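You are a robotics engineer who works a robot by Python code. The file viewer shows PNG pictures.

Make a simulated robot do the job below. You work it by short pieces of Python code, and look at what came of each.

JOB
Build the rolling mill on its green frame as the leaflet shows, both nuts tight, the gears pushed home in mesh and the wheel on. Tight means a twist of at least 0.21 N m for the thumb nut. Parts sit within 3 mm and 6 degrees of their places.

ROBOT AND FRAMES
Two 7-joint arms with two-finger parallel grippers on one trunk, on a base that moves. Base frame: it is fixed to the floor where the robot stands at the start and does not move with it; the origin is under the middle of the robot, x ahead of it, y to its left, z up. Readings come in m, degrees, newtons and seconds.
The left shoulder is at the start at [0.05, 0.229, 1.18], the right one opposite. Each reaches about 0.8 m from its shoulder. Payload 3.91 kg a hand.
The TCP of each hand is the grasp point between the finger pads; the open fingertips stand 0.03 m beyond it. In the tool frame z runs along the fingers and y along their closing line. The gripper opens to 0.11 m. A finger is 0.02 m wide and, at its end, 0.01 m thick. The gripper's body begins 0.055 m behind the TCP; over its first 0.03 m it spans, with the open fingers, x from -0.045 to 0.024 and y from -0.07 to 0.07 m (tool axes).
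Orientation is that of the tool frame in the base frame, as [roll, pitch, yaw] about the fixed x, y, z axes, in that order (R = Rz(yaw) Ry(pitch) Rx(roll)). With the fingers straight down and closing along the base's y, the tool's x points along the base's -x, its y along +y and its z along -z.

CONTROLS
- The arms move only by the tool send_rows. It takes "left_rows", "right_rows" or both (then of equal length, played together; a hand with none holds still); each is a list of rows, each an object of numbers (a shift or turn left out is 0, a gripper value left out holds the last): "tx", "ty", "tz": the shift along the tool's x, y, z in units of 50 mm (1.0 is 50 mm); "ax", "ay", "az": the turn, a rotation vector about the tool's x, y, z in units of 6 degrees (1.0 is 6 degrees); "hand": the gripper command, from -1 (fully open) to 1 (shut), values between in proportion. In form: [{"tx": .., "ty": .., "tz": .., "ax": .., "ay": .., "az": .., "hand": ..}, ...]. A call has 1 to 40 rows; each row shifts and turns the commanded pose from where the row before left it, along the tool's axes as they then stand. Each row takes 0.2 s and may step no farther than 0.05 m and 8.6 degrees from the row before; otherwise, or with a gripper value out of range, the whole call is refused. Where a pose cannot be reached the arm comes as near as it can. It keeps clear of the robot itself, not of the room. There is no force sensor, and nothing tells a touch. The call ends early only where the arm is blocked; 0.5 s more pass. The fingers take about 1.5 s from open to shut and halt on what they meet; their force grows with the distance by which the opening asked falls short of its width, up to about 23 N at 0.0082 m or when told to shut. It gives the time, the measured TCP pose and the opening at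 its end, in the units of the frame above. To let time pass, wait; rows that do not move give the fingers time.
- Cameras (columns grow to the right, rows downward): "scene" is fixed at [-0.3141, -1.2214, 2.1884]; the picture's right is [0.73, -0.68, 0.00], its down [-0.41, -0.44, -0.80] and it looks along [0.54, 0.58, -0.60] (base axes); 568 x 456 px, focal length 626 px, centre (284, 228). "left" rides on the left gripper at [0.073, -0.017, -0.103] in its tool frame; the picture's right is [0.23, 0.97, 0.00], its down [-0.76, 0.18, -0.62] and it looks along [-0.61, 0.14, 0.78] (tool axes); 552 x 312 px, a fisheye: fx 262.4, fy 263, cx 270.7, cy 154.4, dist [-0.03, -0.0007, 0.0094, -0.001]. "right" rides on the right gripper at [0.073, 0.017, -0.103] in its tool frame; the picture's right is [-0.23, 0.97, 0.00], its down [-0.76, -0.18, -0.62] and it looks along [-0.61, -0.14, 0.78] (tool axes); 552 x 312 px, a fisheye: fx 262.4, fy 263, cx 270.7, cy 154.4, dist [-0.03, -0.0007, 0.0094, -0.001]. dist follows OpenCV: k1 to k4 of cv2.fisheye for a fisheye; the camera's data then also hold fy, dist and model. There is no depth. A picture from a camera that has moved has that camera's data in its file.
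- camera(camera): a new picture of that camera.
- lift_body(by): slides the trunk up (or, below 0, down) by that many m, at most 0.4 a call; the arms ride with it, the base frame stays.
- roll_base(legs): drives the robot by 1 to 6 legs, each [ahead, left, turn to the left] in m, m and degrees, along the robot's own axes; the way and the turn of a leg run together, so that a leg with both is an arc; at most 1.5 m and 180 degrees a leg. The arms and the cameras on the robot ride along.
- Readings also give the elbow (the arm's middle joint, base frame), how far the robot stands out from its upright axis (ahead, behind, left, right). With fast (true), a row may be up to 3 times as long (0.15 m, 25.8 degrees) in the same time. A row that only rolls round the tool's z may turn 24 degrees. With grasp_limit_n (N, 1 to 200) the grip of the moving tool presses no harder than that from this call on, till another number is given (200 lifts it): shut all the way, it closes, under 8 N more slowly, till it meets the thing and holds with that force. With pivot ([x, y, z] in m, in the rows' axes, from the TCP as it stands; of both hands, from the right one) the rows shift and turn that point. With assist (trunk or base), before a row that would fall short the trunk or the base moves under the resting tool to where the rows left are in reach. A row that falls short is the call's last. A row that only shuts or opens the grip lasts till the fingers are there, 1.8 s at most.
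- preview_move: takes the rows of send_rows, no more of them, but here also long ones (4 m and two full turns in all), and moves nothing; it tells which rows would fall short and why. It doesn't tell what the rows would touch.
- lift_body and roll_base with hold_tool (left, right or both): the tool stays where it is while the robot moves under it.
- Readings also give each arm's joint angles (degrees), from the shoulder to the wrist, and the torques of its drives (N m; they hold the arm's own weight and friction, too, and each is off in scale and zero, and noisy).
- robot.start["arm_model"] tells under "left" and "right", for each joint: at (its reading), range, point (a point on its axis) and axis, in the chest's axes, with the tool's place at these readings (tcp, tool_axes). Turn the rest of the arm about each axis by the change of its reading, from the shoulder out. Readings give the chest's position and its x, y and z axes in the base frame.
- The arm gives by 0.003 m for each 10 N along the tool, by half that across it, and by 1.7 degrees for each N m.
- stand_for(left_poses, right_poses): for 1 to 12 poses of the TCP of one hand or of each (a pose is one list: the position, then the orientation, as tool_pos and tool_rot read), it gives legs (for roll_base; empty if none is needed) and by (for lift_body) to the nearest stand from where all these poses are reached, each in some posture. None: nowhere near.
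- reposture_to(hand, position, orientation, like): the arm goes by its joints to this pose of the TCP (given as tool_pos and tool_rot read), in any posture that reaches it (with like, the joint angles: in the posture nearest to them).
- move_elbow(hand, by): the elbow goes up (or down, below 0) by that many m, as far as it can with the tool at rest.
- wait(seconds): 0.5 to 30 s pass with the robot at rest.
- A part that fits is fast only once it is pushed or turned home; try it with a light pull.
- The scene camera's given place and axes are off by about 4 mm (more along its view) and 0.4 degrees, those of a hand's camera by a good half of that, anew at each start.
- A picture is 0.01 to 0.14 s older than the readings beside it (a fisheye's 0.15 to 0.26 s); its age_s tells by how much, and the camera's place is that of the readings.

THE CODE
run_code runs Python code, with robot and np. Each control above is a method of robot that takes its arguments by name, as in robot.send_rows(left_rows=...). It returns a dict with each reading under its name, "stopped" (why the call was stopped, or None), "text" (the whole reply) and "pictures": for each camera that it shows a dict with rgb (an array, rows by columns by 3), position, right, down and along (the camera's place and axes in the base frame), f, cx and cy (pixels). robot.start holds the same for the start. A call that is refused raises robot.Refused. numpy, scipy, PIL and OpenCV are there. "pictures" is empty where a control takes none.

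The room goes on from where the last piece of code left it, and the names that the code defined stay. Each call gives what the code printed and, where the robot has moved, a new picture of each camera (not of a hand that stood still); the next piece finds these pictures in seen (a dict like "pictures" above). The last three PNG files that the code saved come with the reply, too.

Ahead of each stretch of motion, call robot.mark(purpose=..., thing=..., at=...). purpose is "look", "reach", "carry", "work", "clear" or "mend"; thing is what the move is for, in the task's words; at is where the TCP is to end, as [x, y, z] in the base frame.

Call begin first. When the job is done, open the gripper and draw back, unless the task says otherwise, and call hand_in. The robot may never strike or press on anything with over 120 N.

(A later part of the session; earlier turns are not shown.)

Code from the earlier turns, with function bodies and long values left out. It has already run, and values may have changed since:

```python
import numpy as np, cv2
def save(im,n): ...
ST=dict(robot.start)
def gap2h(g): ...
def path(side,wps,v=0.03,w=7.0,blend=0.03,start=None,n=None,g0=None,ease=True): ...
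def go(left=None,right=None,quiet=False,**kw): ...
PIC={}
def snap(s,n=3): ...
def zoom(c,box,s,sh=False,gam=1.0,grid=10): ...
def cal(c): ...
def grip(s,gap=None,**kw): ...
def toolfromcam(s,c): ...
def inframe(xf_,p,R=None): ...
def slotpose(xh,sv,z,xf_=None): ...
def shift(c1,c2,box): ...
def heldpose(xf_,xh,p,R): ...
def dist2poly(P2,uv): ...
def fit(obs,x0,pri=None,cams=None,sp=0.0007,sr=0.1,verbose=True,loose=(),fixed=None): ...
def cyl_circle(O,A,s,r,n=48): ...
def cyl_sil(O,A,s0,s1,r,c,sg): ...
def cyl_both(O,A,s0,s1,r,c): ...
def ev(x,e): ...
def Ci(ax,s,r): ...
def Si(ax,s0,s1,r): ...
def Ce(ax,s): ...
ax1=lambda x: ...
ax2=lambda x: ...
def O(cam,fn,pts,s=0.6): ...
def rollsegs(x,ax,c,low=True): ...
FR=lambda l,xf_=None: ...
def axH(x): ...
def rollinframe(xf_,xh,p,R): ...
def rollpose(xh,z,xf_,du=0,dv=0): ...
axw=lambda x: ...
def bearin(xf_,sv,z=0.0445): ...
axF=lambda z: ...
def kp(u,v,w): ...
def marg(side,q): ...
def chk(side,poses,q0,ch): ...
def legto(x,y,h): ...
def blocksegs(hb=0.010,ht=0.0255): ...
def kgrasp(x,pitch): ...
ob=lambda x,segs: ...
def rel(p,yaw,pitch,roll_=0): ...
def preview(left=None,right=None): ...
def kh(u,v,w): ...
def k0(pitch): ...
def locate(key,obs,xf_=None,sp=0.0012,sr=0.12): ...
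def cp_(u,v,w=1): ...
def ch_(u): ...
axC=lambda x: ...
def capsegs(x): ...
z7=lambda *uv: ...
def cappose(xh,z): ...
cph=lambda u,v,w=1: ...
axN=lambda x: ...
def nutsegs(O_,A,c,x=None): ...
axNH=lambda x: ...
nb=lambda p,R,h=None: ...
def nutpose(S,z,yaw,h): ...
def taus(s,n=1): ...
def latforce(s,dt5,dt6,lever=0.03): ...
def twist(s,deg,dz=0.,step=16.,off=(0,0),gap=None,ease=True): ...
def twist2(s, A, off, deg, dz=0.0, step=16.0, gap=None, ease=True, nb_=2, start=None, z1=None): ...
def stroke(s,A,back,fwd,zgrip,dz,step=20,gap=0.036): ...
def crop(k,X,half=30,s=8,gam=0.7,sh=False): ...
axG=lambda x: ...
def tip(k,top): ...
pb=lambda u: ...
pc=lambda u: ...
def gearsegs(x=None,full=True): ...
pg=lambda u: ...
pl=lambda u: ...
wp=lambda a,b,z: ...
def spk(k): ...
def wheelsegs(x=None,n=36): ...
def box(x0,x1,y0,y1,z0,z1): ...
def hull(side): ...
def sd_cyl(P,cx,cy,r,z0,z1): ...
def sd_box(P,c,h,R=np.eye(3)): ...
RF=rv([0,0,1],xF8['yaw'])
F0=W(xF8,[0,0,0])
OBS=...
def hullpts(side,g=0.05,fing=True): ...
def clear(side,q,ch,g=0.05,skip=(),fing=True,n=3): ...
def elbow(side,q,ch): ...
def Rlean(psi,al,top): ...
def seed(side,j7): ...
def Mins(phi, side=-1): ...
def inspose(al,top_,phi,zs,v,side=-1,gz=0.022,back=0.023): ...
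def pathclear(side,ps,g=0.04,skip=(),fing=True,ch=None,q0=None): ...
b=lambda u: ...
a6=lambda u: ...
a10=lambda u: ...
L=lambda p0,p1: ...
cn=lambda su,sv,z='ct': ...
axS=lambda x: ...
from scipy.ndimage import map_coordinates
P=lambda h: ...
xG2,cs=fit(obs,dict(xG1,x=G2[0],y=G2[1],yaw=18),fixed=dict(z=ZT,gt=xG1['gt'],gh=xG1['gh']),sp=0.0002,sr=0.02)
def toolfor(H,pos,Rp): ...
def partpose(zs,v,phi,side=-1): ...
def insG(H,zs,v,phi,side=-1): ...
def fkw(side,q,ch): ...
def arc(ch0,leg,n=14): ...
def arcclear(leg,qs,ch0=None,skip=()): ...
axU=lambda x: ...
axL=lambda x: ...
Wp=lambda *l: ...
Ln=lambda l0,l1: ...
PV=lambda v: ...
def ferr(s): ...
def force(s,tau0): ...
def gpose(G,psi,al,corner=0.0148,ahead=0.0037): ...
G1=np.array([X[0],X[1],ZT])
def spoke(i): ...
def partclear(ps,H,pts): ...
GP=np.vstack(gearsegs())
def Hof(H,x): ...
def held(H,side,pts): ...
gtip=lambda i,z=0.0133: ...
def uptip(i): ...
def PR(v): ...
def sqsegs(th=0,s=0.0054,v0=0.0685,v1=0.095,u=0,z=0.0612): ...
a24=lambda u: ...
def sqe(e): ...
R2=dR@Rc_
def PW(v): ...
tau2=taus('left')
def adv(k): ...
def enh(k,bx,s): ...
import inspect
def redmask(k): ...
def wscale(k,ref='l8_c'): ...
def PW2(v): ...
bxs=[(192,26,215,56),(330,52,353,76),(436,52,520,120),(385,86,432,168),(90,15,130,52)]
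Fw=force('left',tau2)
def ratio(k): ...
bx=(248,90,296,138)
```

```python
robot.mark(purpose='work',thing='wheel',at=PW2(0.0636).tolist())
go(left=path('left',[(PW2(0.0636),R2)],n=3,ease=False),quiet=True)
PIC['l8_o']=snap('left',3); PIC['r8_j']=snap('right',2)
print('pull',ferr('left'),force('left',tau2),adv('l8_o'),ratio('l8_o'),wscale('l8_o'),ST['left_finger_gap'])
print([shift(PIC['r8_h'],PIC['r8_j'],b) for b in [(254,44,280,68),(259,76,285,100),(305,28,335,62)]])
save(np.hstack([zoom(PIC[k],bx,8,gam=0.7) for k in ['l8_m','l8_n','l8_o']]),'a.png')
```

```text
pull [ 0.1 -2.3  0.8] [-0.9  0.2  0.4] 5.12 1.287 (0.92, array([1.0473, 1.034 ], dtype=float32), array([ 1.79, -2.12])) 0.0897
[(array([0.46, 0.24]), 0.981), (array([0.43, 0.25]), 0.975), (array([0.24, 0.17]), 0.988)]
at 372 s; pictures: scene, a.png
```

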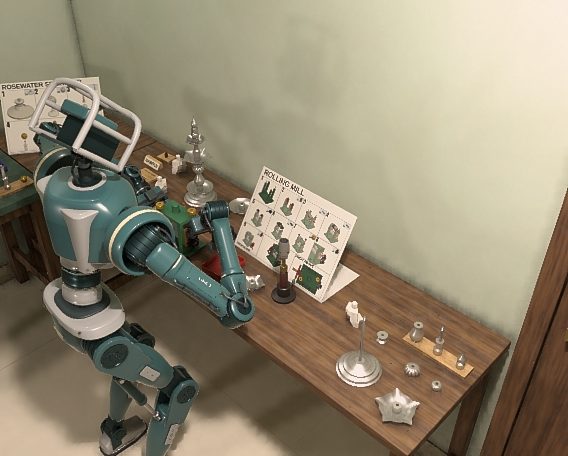

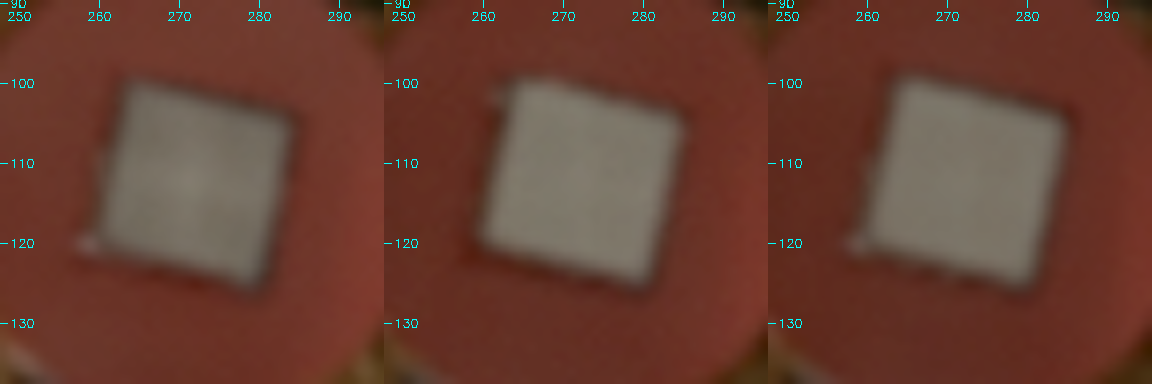

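```python
PIC['l8_o2']=snap('left',3); print('rest',adv('l8_o2'),ratio('l8_o2'))
robot.mark(purpose='work',thing='wheel',at=PW2(0.0648).tolist())
go(left=path('left',[(PW2(0.0648),R2)],n=1,ease=False),quiet=True)
PIC['l8_p']=snap('left',3); PIC['r8_k']=snap('right',2)
print('pull',ferr('left'),force('left',tau2),adv('l8_p'),ratio('l8_p'),wscale('l8_p'),ST['left_finger_gap'])
print([shift(PIC['r8_h'],PIC['r8_k'],b) for b in [(254,44,280,68),(259,76,285,100),(305,28,335,62)]])
save(np.hstack([zoom(PIC[k],bx,8,gam=0.7) for k in ['l8_m','l8_o','l8_p']]),'a.png')
```

```text
rest 5.1 1.284
pull [ 0.  -0.4  1. ] [ 0.4 -0.4  1.2] 4.16 1.13 (0.925, array([1.047 , 1.0363], dtype=float32), array([ 1.77, -2.02])) 0.0897
[(array([0.14, 0.16]), 0.987), (array([0.07, 0.07]), 0.985), (array([0.13, 0.08]), 0.992)]
at 373 s; pictures: scene, a.png
```

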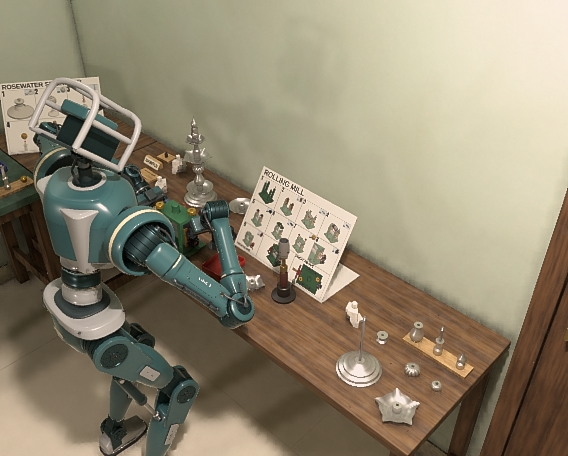

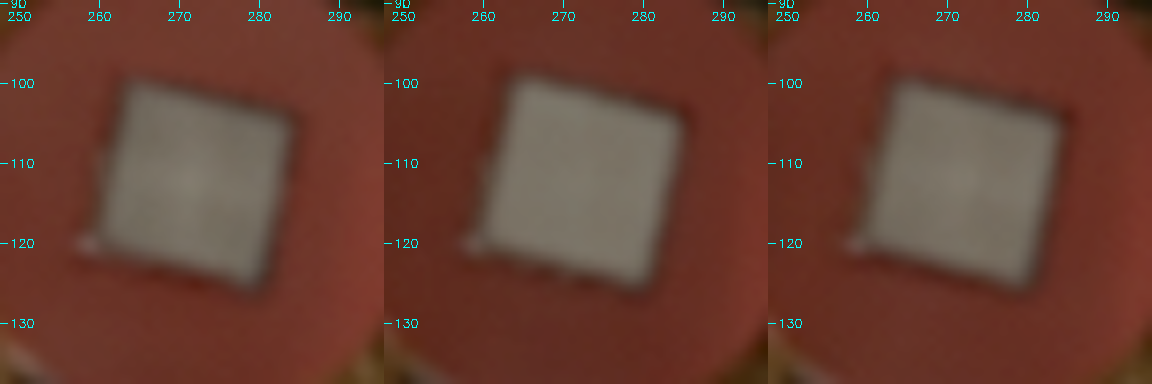

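```python
dn=np.array([0,0,-0.006])
ps=path('left',[(PW2(0.082),R2,0.104),(PW2(0.091)+dn,R2,0.104),(PW2(0.091)+dn,R2,0.070),(PW2(0.068)+dn,R2,0.070)],v=0.006,g0=gap2h(0.104))
print(list(OBS))
pathclear('left',ps,g=0.104,skip=('frame','mill'))
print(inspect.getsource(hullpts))
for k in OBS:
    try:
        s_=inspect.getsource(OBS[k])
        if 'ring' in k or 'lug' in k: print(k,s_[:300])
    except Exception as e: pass
c=cal(PIC['l8_p'])
save(cv2.resize(PIC['l8_p']['rgb'],None,fx=2,fy=2,interpolation=cv2.INTER_CUBIC),'a.png')
```

```text
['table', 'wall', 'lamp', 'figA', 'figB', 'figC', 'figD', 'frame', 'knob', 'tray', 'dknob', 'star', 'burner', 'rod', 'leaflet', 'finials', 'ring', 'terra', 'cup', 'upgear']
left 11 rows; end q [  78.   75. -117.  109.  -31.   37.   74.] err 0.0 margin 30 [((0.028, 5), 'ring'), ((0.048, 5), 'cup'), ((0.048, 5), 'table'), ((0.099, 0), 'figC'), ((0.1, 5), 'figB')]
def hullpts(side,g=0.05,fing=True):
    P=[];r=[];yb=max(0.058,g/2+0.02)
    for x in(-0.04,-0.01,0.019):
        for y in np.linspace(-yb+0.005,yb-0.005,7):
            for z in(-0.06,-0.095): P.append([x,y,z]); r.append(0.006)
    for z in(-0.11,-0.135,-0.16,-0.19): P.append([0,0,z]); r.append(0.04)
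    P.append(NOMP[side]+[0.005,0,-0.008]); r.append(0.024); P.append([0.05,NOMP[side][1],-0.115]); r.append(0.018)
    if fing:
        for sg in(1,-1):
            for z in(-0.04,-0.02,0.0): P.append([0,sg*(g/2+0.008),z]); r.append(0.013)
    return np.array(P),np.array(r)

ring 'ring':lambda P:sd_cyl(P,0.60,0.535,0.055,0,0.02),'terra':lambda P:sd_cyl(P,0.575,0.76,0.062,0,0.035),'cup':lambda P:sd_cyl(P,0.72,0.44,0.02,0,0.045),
at 373 s; pictures: a.png
```

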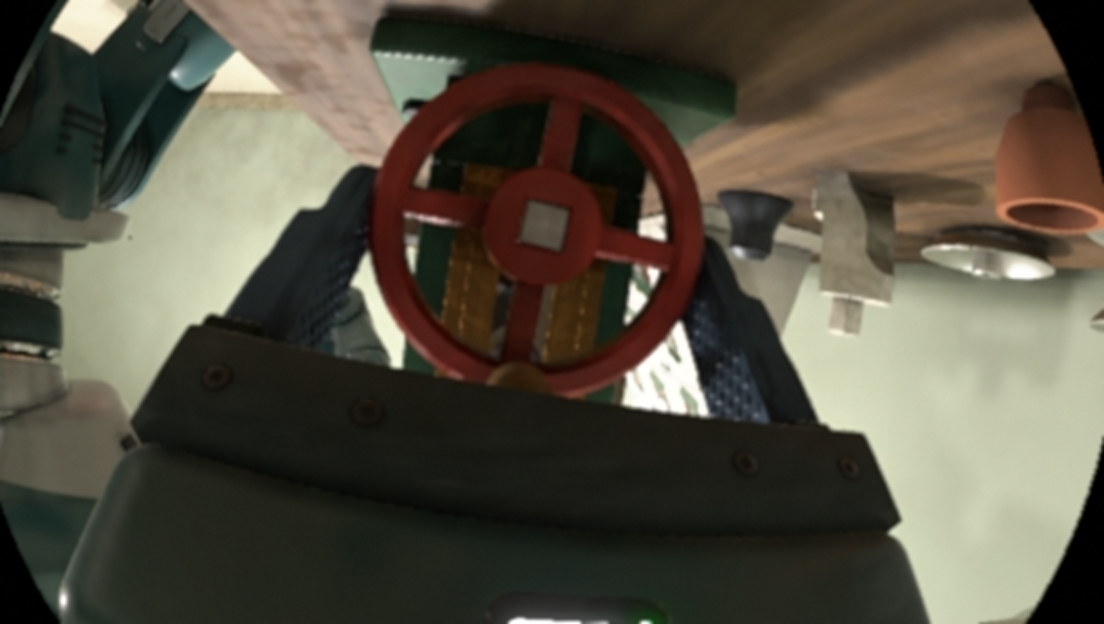

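```python
robot.mark(purpose='reach',thing='wheel',at=(PW2(0.0915)+dn).tolist())
grip('left',0.102,quiet=True)
ps=path('left',[(PW2(0.0915)+dn,R2,0.102)],v=0.012)
go(left=ps,quiet=True)
PIC['l9_a']=snap('left',1)
grip('left',0.070)
PIC['l9_b']=snap('left',3)
tau3=taus('left').copy(); print(force('left',tau2))
save(cv2.resize(PIC['l9_b']['rgb'],None,fx=2,fy=2,interpolation=cv2.INTER_CUBIC),'a.png')
```

```text
left t 375.5 pos [0.5871 0.4399 0.8717] err mm [-0.5 -0.2  0. ] rot err [-0.12 -0.04 -0.05] gap 0.0697 
   q [77.7, 77.9, -115.6, 106.7, -30.3, 41.0, 71.7] tau [10.08, 2.67, 7.28, 2.35, 0.79, 0.43, 0.08]
   chest [0.2299, 0.1898, 1.1829] base [0.2316, 0.1914, -0.5]
[-0.2 -1.2 -5.1]
at 376 s; pictures: scene, left, a.png
```

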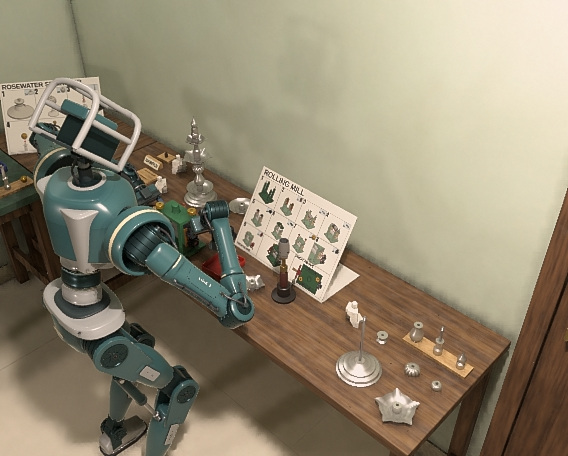

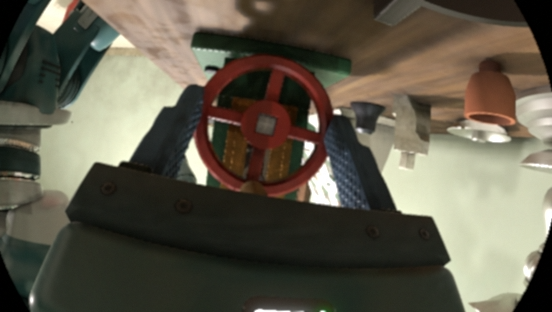

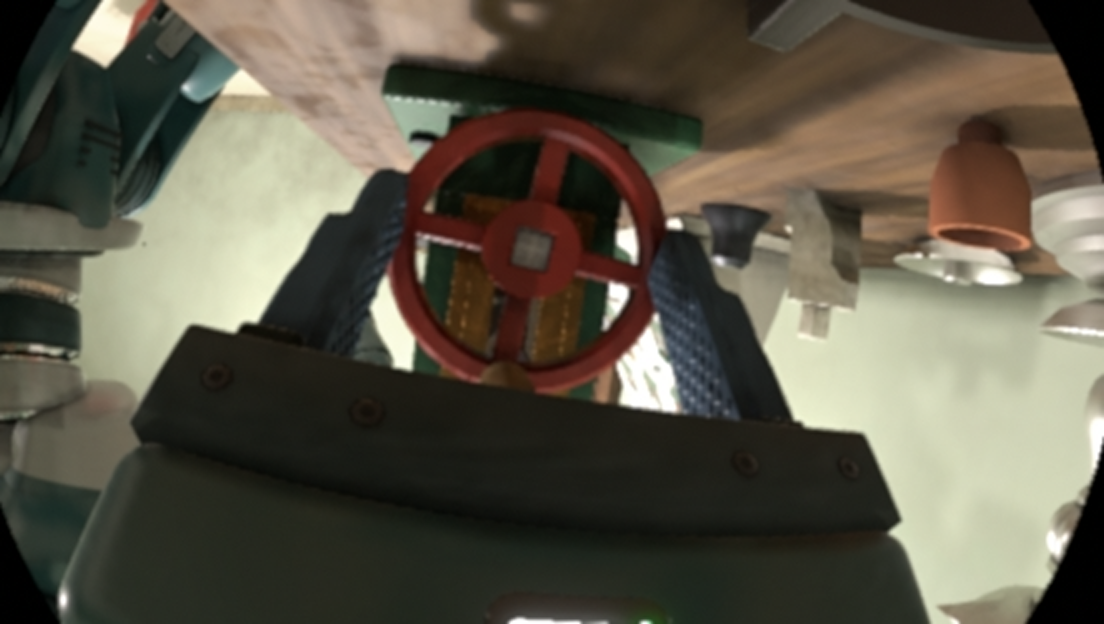

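```python
robot.mark(purpose='work',thing='wheel',at=(PW2(0.070)+dn).tolist())
go(left=path('left',[(PW2(0.077)+dn,R2)],v=0.004,ease=False),quiet=True)
PIC['l9_c']=snap('left',1); Fw=force('left',tau3); print(0.077,ferr('left'),Fw)
vv=0.077
for it in range(2):
    if -Fw[1]>=27: break
    vv-=min(0.007,max(0.002,(30+Fw[1])*0.00042))
    go(left=path('left',[(PW2(vv)+dn,R2)],v=0.004,ease=False),quiet=True)
    PIC['l9_d%d'%it]=snap('left',1); Fw=force('left',tau3); print(round(vv,4),ferr('left'),Fw,ST['left_finger_gap'])
PIC['l9_e']=snap('left',2); PIC['r9_e']=snap('right',2)
print([shift(PIC['r8_h'],PIC['r9_e'],b) for b in [(254,44,280,68),(259,76,285,100),(305,28,335,62)]])
save(np.hstack([zoom(PIC[k],(180,20,360,200),3,gam=0.7) for k in ['l9_c','l9_e']]),'a.png')
save(np.hstack([zoom(PIC[k],(246,102,288,144),9,gam=0.7) for k in ['l9_b','l9_c','l9_e']]),'b.png')
```

```text
0.077 [-1.2 11.3  0.1] [  3.6 -22.5  -0.8]
0.0738 [-1.1 14.3  0.2] [  3.5 -27.8  -0.3] 0.0697
[(array([-0.69, -0.1 ]), 0.919), (array([-0.85, -0.57]), 0.951), (array([-0.49, -0.28]), 0.993)]
at 377 s; pictures: scene, left, a.png, b.png
```

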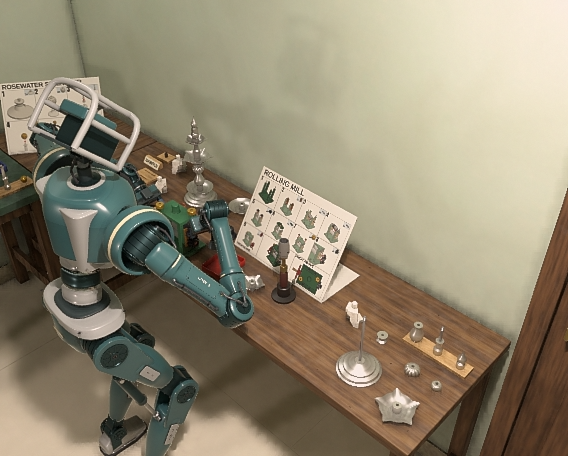

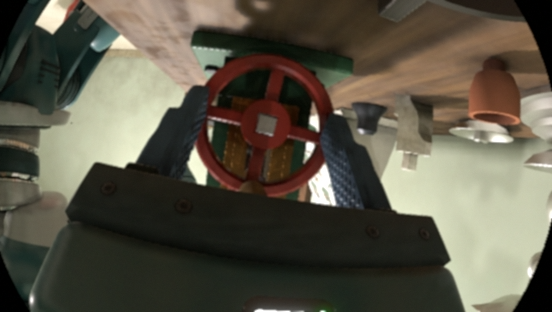

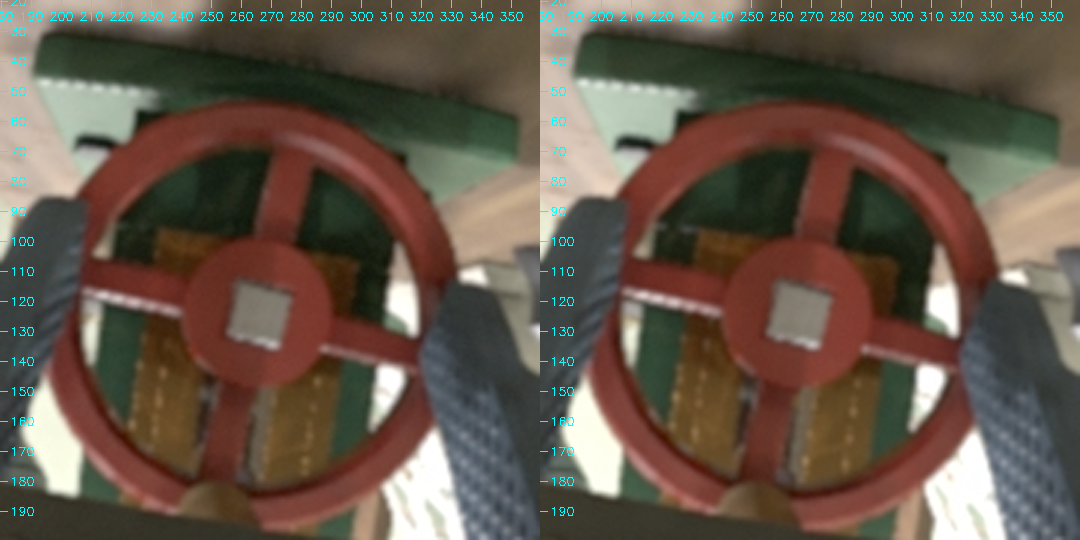

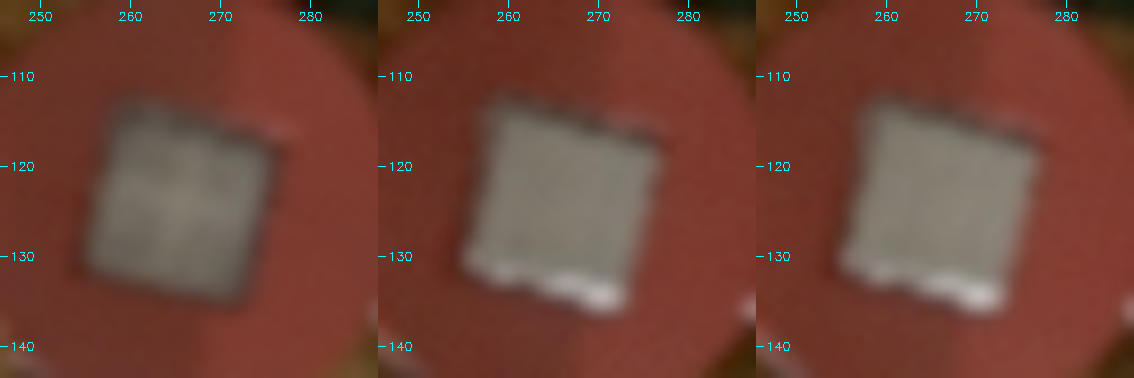

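```python
def circ(k,c0,r0,rng=4,sign=-1,angs=None,feat=None):
    # sub-pixel edge radius fit of the red rim in undistorted coordinates
    c=PIC[k]; f=redmask(k) if feat is None else feat; pts=[]
    for a in (np.radians(angs)):
        rs=np.arange(r0-rng,r0+rng,0.1); x=c0[0]+rs*np.cos(a); y=c0[1]+rs*np.sin(a)
        im=c['rgb'].astype(np.float32); f_=cv2.GaussianBlur(im[...,0]-im[...,1],(0,0),0.6)
        p=map_coordinates(f_,[y,x],order=3); g=sign*np.gradient(p); i=g.argmax()
        w=np.clip(g-0.6*g[i],0,None); rr=(w*rs).sum()/w.sum(); pts.append([c0[0]+rr*np.cos(a),c0[1]+rr*np.sin(a)])
    return np.array(pts)
def undist(c,uv):
    K=np.array([[c['f'],0,c['cx']],[0,c['fy'],c['cy']],[0,0,1]]); u=cv2.fisheye.undistortPoints(np.array(uv,float).reshape(-1,1,2),K,np.array(c['dist'],float)).reshape(-1,2)
    d=np.c_[u,np.ones(len(u))]; return d/np.linalg.norm(d,axis=1)[:,None]
def aff(k1,k2,m,ch=None):
    a=cv2.cvtColor(PIC[k1]['rgb'],cv2.COLOR_RGB2GRAY).astype(np.float32) if ch is None else ch(k1)
    b=cv2.cvtColor(PIC[k2]['rgb'],cv2.COLOR_RGB2GRAY).astype(np.float32) if ch is None else ch(k2)
    M=np.eye(2,3,dtype=np.float32); cc,M=cv2.findTransformECC(a,b,M,cv2.MOTION_AFFINE,(3,200,1e-7),m,5); return round(cc,3),M[0,0].round(4),M[1,1].round(4)
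m=np.zeros((312,552),np.uint8); cv2.circle(m,(264,125),76,255,-1); cv2.circle(m,(265,124),17,0,-1); m[175:]=0; m[80:150,:216]=0; m[105:175,314:]=0
rc=lambda k:np.clip(redmask(k),0.17,0.27)
print('wheel',aff('l9_b','l9_e',m,rc),aff('l9_c','l9_e',m,rc))
gm=lambda k:(lambda im:(im[...,1]-im[...,0])/(im.sum(2)+30))(PIC[k]['rgb'].astype(np.float32))
for k in ['l9_c','l9_e']:
    a_=shift(PIC['l9_b'],PIC[k],(186,26,212,62))[0]; b_=shift(PIC['l9_b'],PIC[k],(336,52,358,84))[0]; print(k,a_,b_,'plate scale',1+(b_-a_)@np.array([0.985,0.17])/157)
save(np.hstack([zoom(PIC[k],(180,20,360,200),3,gam=0.7) for k in ['l9_b','l9_e']]),'a.png')
```

```text
wheel (0.981, np.float32(1.0133), np.float32(1.0065)) (0.997, np.float32(1.0028), np.float32(1.0007))
l9_c [-0.31 -1.64] [ 1.64 -0.72] plate scale 1.01323025477707
l9_e [-0.25 -1.5 ] [ 1.91 -0.55] plate scale 1.0145802547770701
at 377 s; pictures: a.png
```

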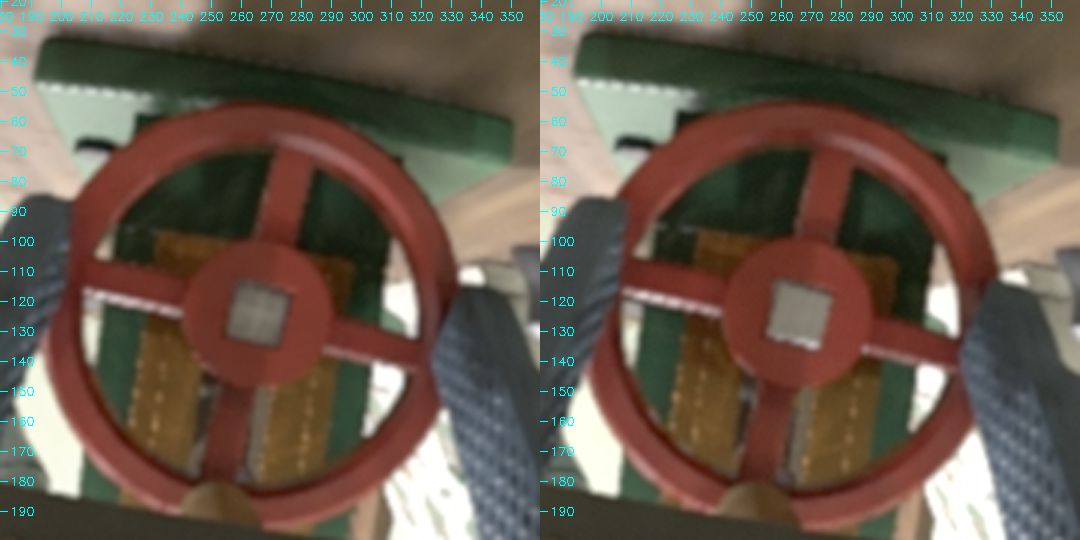

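```python
robot.mark(purpose='reach',thing='wheel',at=(PW2(0.074)+dn).tolist())
go(left=path('left',[(PW2(0.092)+dn,R2,0.070)],v=0.008,ease=False),quiet=True)
PIC['l9_f']=snap('left',2)
grip('left',0.102,quiet=True)
go(left=path('left',[(PW2(0.074)+dn,R2,0.102)],v=0.009),quiet=True)
PIC['l9_g0']=snap('left',1)
grip('left')
PIC['l9_g']=snap('left',3); tau4=taus('left').copy(); print(ferr('left'),force('left',tau3))
save(np.hstack([zoom(PIC[k],(244,96,290,144),8,gam=0.7) for k in ['l9_e','l9_f','l9_g']]),'b.png')
```

```text
left t 381.3 pos [0.5881 0.4224 0.8715] err mm [-0.6 -0.2 -0.2] rot err [-0.02 -0.05 -0.05] gap 0.0894 
   q [77.1, 76.3, -115.1, 108.4, -31.5, 38.0, 73.9] tau [9.64, 2.84, 6.91, 3.77, 0.82, 0.91, 0.05]
   chest [0.2307, 0.1911, 1.1825] base [0.2316, 0.1915, -0.5]
[-0.6 -0.2 -0.2] [-2.8  0.   1.7]
at 381 s; pictures: scene, left, b.png
```

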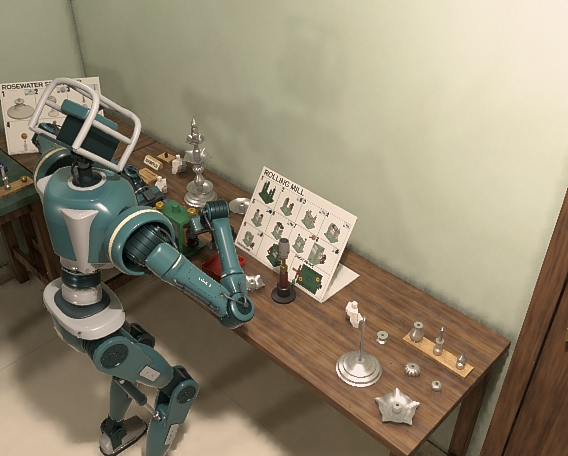

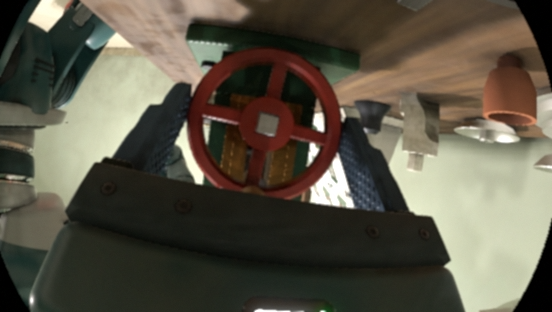

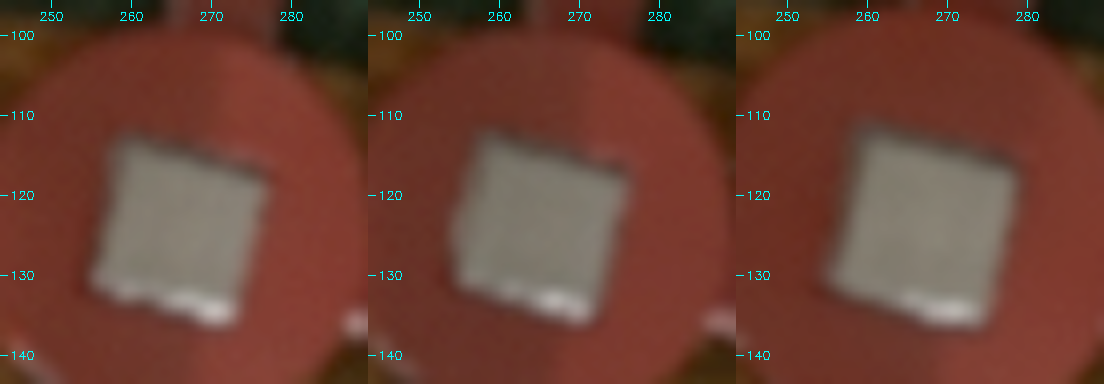

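```python
robot.mark(purpose='work',thing='wheel',at=(PW2(0.0785)+dn).tolist())
go(left=path('left',[(PW2(0.0785)+dn,R2)],n=2,ease=False),quiet=True)
PIC['l9_h']=snap('left',4); PIC['r9_h']=snap('right',2)
print(ferr('left'),force('left',tau4))
def padv(k0,k):
    a_=shift(PIC[k0],PIC[k],(180,18,208,54))[0]; b_=shift(PIC[k0],PIC[k],(342,44,366,78))[0]; return round(float((b_-a_)@np.array([0.985,0.17])/170*163/0.86),2)
print('hand advance mm',padv('l9_g','l9_h'))
m2=np.zeros((312,552),np.uint8); cv2.circle(m2,(265,123),82,255,-1); cv2.circle(m2,(266,124),17,0,-1); m2[175:]=0
print(aff('l9_g','l9_h',m2,rc))
print([shift(PIC['r8_h'],PIC['r9_h'],b) for b in [(254,44,280,68),(259,76,285,100),(305,28,335,62)]])
save(np.hstack([zoom(PIC[k],(244,96,290,144),8,gam=0.7) for k in ['l9_g','l9_h']]),'b.png')
```

```text
[-1.7 -1.6  0.4] [-0.7  2.4 -0.5]
hand advance mm -1.05
(0.998, np.float32(0.9996), np.float32(1.001))
[(array([0.2 , 0.23]), 0.985), (array([0.16, 0.18]), 0.985), (array([0.12, 0.13]), 0.995)]
at 382 s; pictures: scene, left, b.png
```

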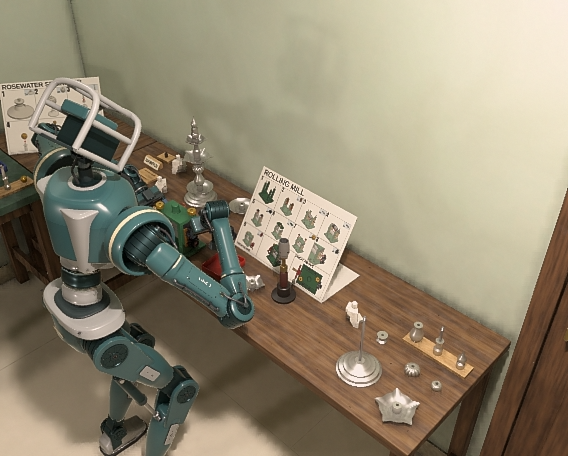

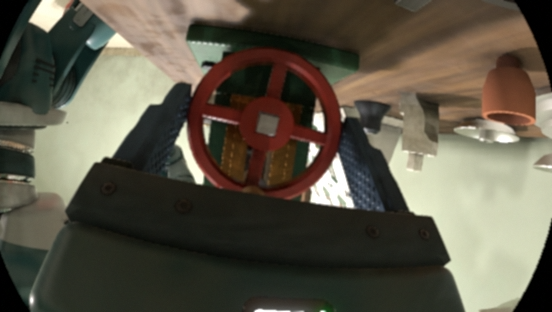

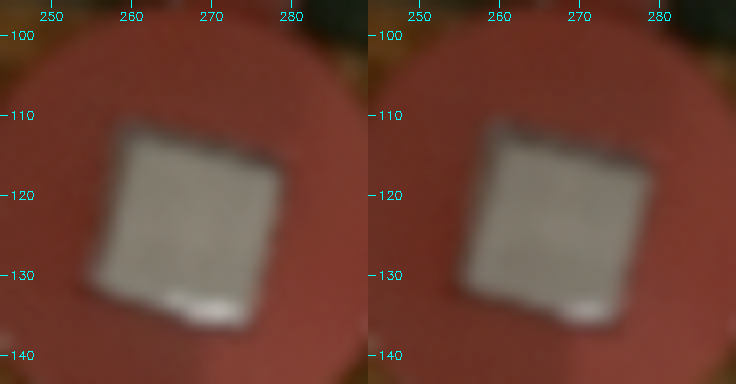

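```python
ks=['r8_b','r8_p66','r8_p62','r8_p58','r8_d']
save(cv2.resize(PIC['r8_c']['rgb'],None,fx=2,fy=2,interpolation=cv2.INTER_CUBIC),'a.png')
save(np.vstack([np.hstack([zoom(PIC[k],(225,40,325,160),4,gam=0.55,grid=20) for k in kk]) for kk in (ks[:3],ks[2:])]),'b.png')
for k in ['r4_a','r4_b','r4_c','r4_d','r4_e','r4_f','r4_g','r4_h','r4_i','r5_a','r5_d','r6_d','r7_a','r7_b','r7_c','r7_f','r8_a','r8_b','r8_p66','r8_p62','r8_p58','r8_c','r8_d']:
    c=PIC[k]; print(k,(RF.T@(c['tool'][0]-c['cmd'][0])*1000).round(2),(RF.T@(c['cmd'][0]-F0)*1000).round(1),round(c['gap'],4))
for k in [k for k in PIC if k.startswith('l5_') or k.startswith('l6_')]:
    c=PIC[k]; print(k,(RF.T@(c['tool'][0]-c['cmd'][0])*1000).round(2),(RF.T@(c['cmd'][0]-F0)*1000).round(1),round(c['gap'],4))
```

```text
r4_a [ 2.07 -0.3   0.14] [ 25.3 -52.7 190.7] 0.0267
r4_b [ 1.35 -0.65  3.34] [ 25.8 -51.8 184.7] 0.0267
r4_c [ 0.46 -0.63  2.2 ] [ 25.6 -52.2 183.7] 0.0268
r4_d [ 0.48 -0.43  2.4 ] [ 25.6 -52.2 183. ] 0.027
r4_e [ 1.3  -0.08  2.2 ] [ 25.6 -52.2 181.7] 0.027
r4_f [1.72 1.9  0.1 ] [ 25.6 -52.2 180.7] 0.0267
r4_g [1.72 1.9  0.1 ] [ 25.6 -52.2 180.7] 0.0265
r4_h [-0.04 -0.6  -0.8 ] [ 25.7 -51.9 180.7] 0.0269
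r4_i [-0.3   0.02 -0.7 ] [ 25.7 -52.  181. ] 0.0272
r5_a [ 0.32 -0.73  0.7 ] [-112.1 -239.4  321.7] 0.0379
r5_d [ 0.53 -0.54 -0.1 ] [-112.1 -239.4  321.7] 0.0379
r6_d [-0.94 -0.58  0.62] [ 103.2 -798.2  321. ] 0.0379
r7_a [-1.95 -0.44 -0.4 ] [ 286.9 -754.    94.6] 0.0379
r7_b [-2.25 -0.44  0.08] [ 299.4 -753.8   44.9] 0.0233
r7_c [-1.04 -0.86  0.12] [  -17.5 -1122.9   330.9] 0.0235
r7_f [-0.34 -0.81  0.65] [ -19.2 -347.3  330. ] 0.0235
r8_a [-0.27 -0.17  0.49] [  -0.3 -158.9   76.5] 0.0235
r8_b [-0.11  0.25  0.31] [   0.7 -116.8   76.1] 0.0235
r8_p66 [-0.12 -2.65  0.81] [   0.7 -110.8   76.1] 0.0235
r8_p62 [ 1.19 -4.82  0.31] [   0.7 -106.8   76.1] 0.0236
r8_p58 [ 1.2  -8.72  0.31] [   0.7 -102.8   76.1] 0.0234
r8_c [ 1.2  -8.72  0.31] [   0.7 -102.8   76.1] 0.0234
r8_d [1.09 1.78 0.11] [   0.7 -113.5   76.1] 0.0234
l5_a [0.53 0.21 0.35] [165.3 395.8 261.3] 0.0421
l5_b [ 0.43  1.23 -0.29] [360.6 270.9  91.3] 0.0421
l5_c [1.34 0.39 0.59] [360.3 234.   35.1] 0.0268
l5_d [ 0.85  1.22 -0.59] [-32.9  50.5 214.4] 0.0268
l5_e [ 1.13 -0.15 -0.89] [-33.8  50.3 196.3] 0.0268
l5_f [0.24 1.71 0.01] [-33.8  50.3 189.8] 0.0268
l5_g [ 0.01 -0.93 -0.8 ] [-27.   52.7 188.7] 0.0359
l5_h [-0.14 -0.12  0.5 ] [-27.   52.7 185.6] 0.0273
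l5_i [ 1.31  0.7  -1.9 ] [-27.   52.7 186.1] 0.0268
l5_j [ 0.7   0.43 -3.9 ] [-27.3  53.3 184.7] 0.0268
l5_k [ 0.63 -0.57 -5.2 ] [-27.3  53.3 186.3] 0.027
l5_l [ 0.31 -0.95 -5.2 ] [-27.3  53.3 186.3] 0.0268
l6_a [-0.51  1.62  0.5 ] [267.2 323.6  96. ] 0.0368
l6_b [-0.26  1.97  1.35] [284.  309.1  45.8] 0.0232
l6_c [-0.02 -0.3   0.6 ] [ 95.4 264.8 291.5] 0.0232
l6_d [ 0.45  0.19 -0.15] [-135.2 -306.3  292. ] 0.0232
l6_e [-1.39 -0.37  0.45] [  -1.8 -164.6  109.7] 0.0232
l6_f [-0.02 -0.81 -0.61] [  -1.3 -142.5  112.9] 0.0232
l6_g [-0.35  0.75 -0.21] [  -1.1 -118.   112.9] 0.0232
l6_h [-0.36 -5.95 -0.01] [  -1.1 -108.   112.9] 0.0232
l6_i [-0.34 -9.65 -0.01] [  -1.1 -104.   112.9] 0.0232
l6_j [-0.75  1.68 -0.31] [  -1.1 -115.5  112.9] 0.0232
at 382 s; pictures: a.png, b.png
```

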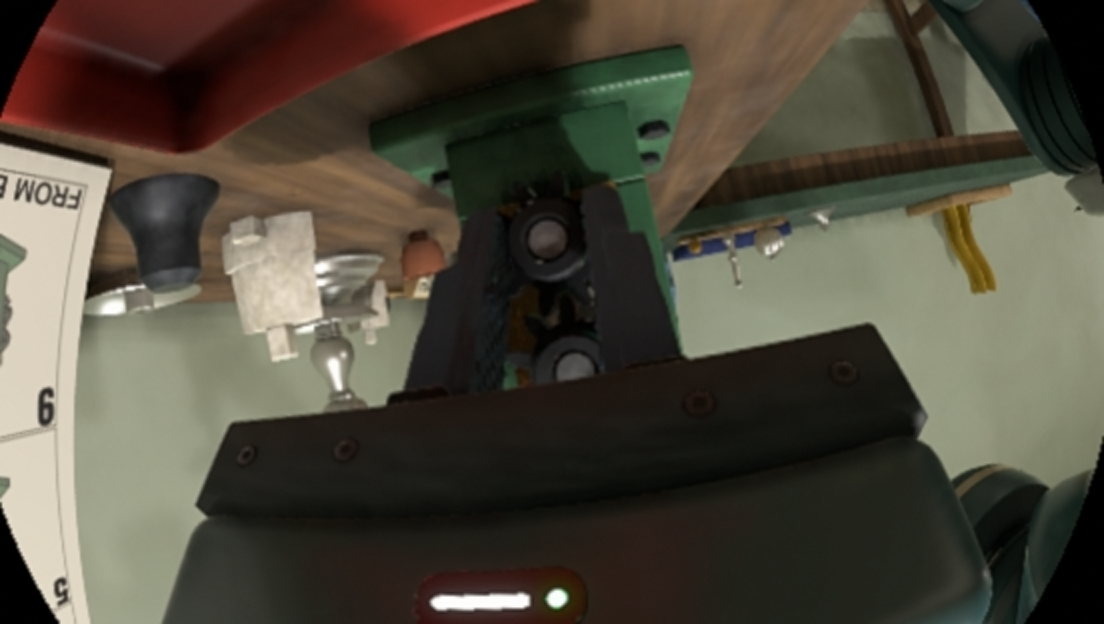

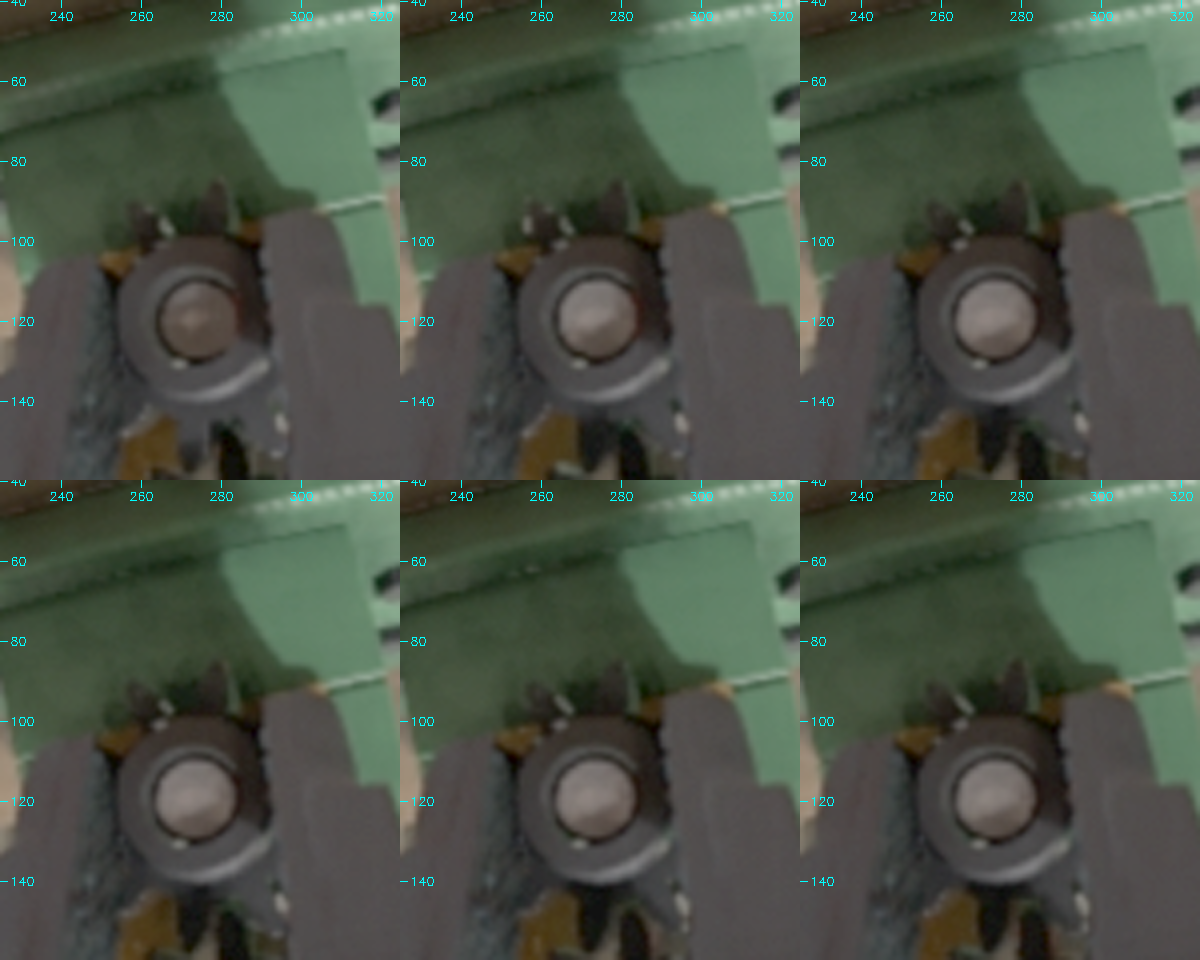

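```python
G=np.array(GP); r=np.hypot(G[:,0],G[:,1]); print(sorted(set(zip(r.round(3).tolist(),G[:,2].round(4).tolist()))))
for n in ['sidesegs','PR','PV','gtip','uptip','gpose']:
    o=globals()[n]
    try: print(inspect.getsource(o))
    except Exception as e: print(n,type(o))
print(xG2); print(G1 if not callable(G1) else ''); print(axU,axL,Ln)
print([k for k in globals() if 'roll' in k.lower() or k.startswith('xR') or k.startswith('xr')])
PIC['r9_i']=snap('right',8)
save(np.hstack([zoom(PIC[k],(246,36,306,116),10,gam=0.55,sh=True) for k in ['r8_e','r9_i']]),'a.png')
```

```text
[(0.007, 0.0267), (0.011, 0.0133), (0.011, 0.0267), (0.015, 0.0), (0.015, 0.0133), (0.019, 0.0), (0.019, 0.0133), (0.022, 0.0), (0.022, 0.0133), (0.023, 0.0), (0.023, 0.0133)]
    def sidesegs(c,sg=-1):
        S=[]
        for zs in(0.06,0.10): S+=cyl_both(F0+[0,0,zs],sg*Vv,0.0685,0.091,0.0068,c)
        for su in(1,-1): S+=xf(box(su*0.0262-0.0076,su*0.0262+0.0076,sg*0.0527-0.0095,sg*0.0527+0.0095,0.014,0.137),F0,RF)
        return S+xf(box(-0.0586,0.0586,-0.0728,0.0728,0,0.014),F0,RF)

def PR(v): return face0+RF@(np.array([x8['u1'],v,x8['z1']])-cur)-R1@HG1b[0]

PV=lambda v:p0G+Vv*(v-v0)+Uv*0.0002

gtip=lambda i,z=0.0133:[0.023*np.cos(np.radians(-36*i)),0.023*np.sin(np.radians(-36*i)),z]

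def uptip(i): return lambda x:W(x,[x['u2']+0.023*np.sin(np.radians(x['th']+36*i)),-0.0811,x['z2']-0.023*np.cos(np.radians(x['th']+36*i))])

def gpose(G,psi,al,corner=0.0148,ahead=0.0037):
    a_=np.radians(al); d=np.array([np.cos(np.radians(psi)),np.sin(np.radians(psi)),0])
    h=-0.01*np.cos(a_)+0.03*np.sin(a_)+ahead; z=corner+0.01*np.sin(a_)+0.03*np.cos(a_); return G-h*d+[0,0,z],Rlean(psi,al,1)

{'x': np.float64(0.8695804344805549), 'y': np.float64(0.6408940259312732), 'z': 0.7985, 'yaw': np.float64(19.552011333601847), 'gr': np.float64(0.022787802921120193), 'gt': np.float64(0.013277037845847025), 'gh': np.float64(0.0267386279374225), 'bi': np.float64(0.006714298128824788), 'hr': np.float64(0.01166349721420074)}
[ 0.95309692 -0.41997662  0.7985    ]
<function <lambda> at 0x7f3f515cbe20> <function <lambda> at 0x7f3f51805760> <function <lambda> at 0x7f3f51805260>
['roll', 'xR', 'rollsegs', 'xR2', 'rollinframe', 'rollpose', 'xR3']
at 382 s; pictures: a.png
```

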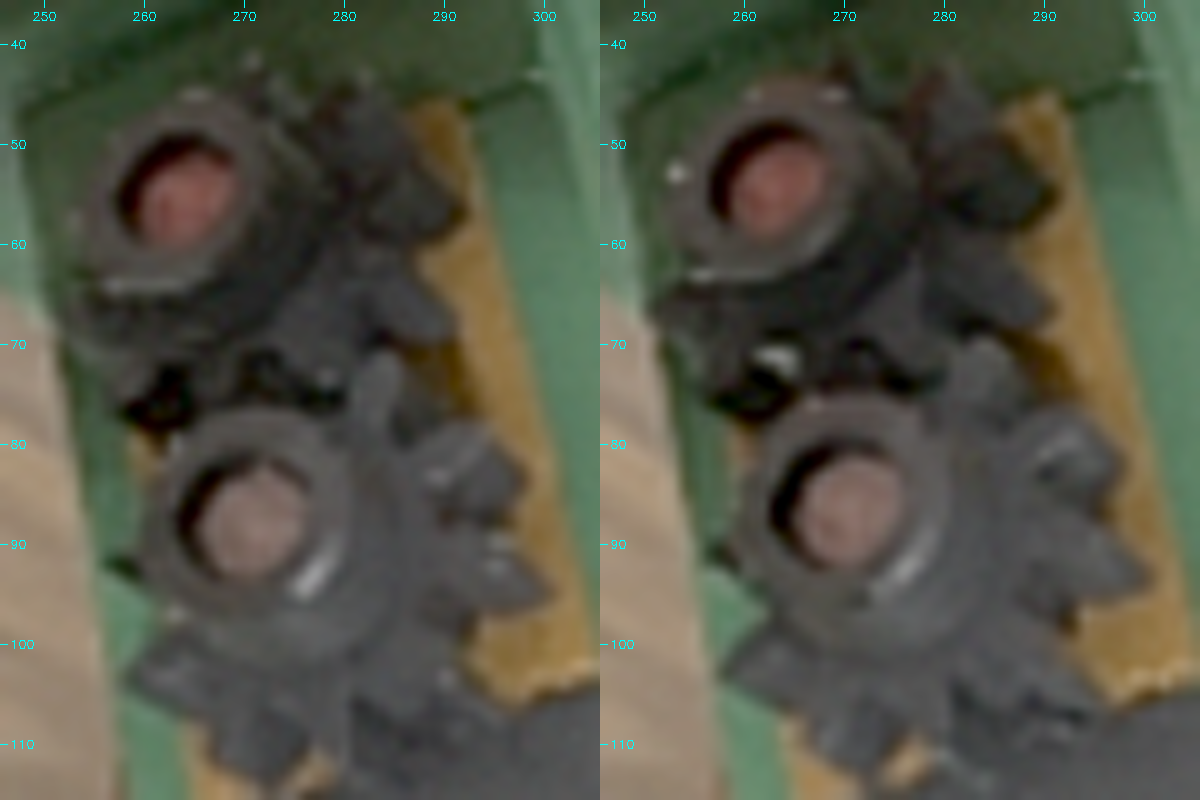

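```python
robot.mark(purpose='work',thing='wheel',at=(PW2(0.0802)+dn).tolist())
go(left=path('left',[(PW2(0.0802)+dn,R2)],n=1,ease=False),quiet=True)
PIC['l9_i']=snap('left',4); PIC['r9_j']=snap('right',2)
print(ferr('left'),force('left',tau4))
print('hand advance mm',padv('l9_g','l9_h'),padv('l9_g','l9_i'))
print(aff('l9_g','l9_i',m2,rc))
print([shift(PIC['r8_h'],PIC['r9_j'],b) for b in [(254,44,280,68),(259,76,285,100),(305,28,335,62)]])
save(np.hstack([zoom(PIC[k],(244,96,290,144),8,gam=0.7) for k in ['l9_g','l9_h','l9_i']]),'b.png')
```

```text
[ 0.  -1.2  0.1] [ 2.1  0.8 -2.2]
hand advance mm -1.05 -4.08
(0.99, np.float32(0.9984), np.float32(1.0003))
[(array([0.05, 0.11]), 0.983), (array([0.03, 0.12]), 0.988), (array([0.03, 0.11]), 0.996)]
at 383 s; pictures: scene, b.png
```

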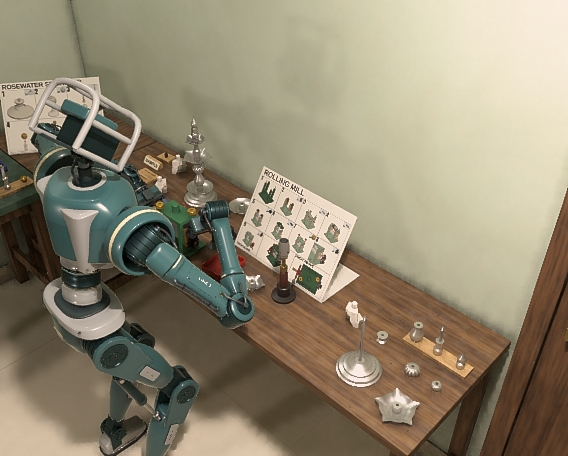

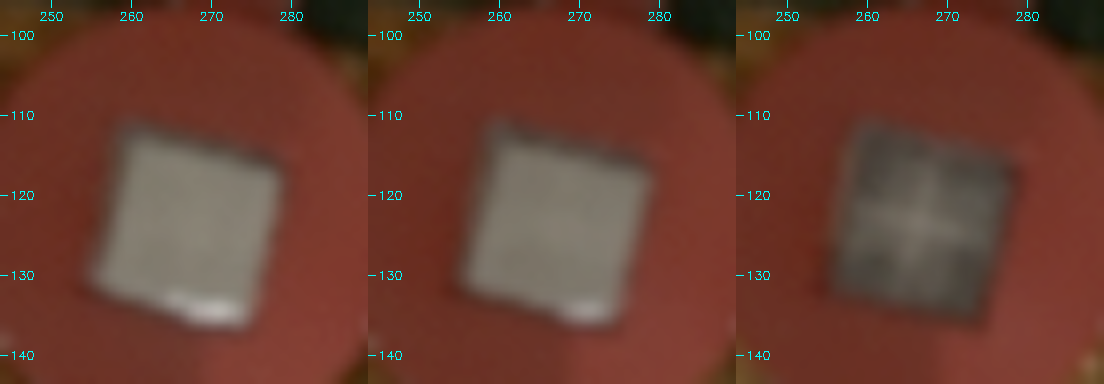

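```python
d3=dn+np.array([0,0,0.0008])
robot.mark(purpose='mend',thing='wheel',at=(PW2(0.1045)+d3).tolist())
go(left=path('left',[(PW2(0.1045)+d3,R2)],v=0.008))
PIC['l9_j']=snap('left',4)
print(ferr('left'),force('left',tau4),aff('l9_g','l9_j',m2,rc))
bx=(248,104,286,142)
save(np.vstack([np.hstack([zoom(PIC[k],bx,12,gam=0.7) for k in ['l9_i','l9_j']]),np.hstack([enh(k,bx,12) for k in ['l9_i','l9_j']])]),'b.png')
```

```text
left t 384.3 pos [0.5878 0.4523 0.8715] err mm [ 0.9 -0.8 -1. ] rot err [ 0.08 -0.05 -0.05] gap 0.0894 
   q [76.4, 79.2, -114.0, 105.5, -30.4, 43.1, 70.8] tau [11.91, 3.26, 8.97, 2.54, 1.35, 0.7, 0.04]
   chest [0.2306, 0.191, 1.1825] base [0.2316, 0.1914, -0.5]
[ 0.9 -0.8 -1. ] [2.8 2.1 4.4] (0.922, np.float32(0.998), np.float32(1.0098))
at 384 s; pictures: scene, left, b.png
```

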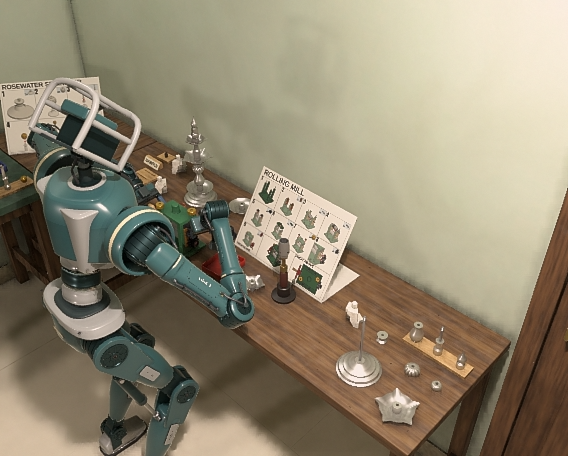

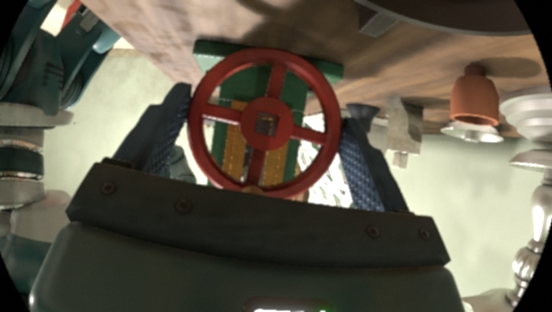

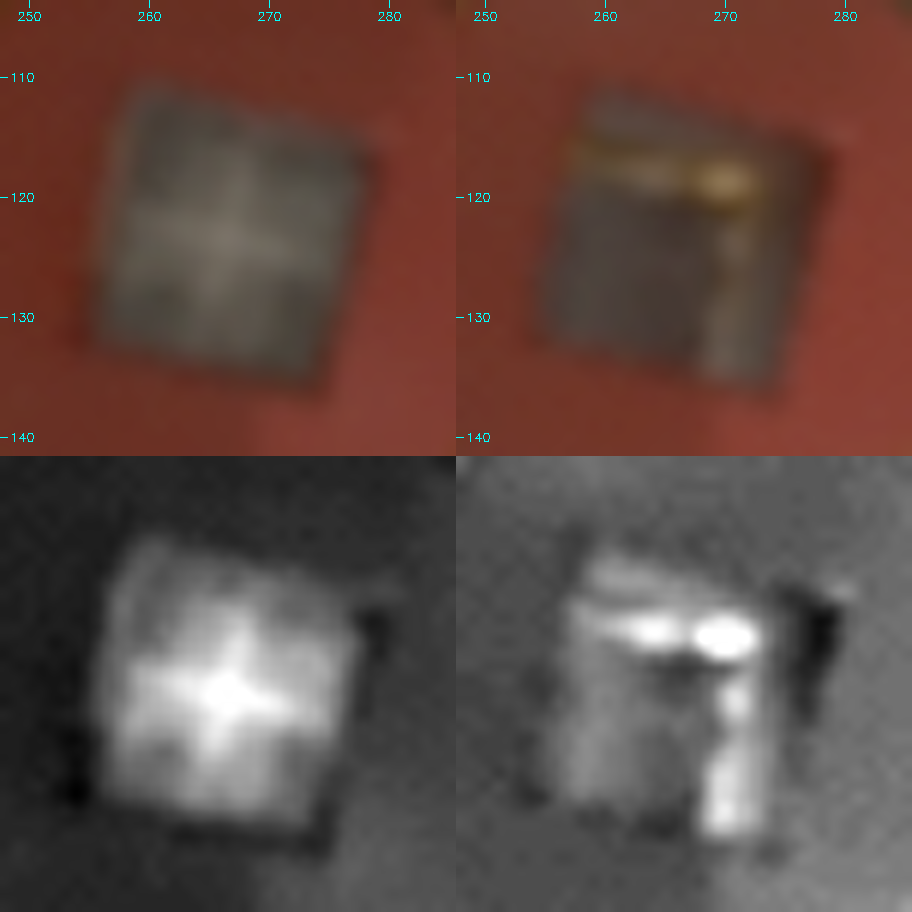

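```python
d4=d3+RF@np.array([-0.0005,0,0.0011])
robot.mark(purpose='mend',thing='wheel',at=(PW2(0.068)+d4).tolist())
go(left=path('left',[(PW2(0.1030)+d4,R2)],n=1,ease=False),quiet=True)
PIC['l9_k']=snap('left',4)
print(ferr('left'),force('left',tau4))
print([shift(PIC['l9_j'],PIC['l9_k'],b) for b in [(190,36,212,66),(326,56,348,84),(225,95,243,112),(385,92,425,170)]])
save(np.vstack([np.hstack([zoom(PIC[k],bx,12,gam=0.7) for k in ['l9_j','l9_k']]),np.hstack([enh(k,bx,12) for k in ['l9_j','l9_k']])]),'b.png')
```

```text
[-0.3  0.2 -0.2] [2.8 1.5 4.1]
[(array([ 0.23, -0.54]), 0.998), (array([ 0.1 , -0.44]), 0.998), (array([ 0.26, -0.42]), 0.972), (array([ 0.16, -0.41]), 0.995)]
at 385 s; pictures: scene, b.png
```

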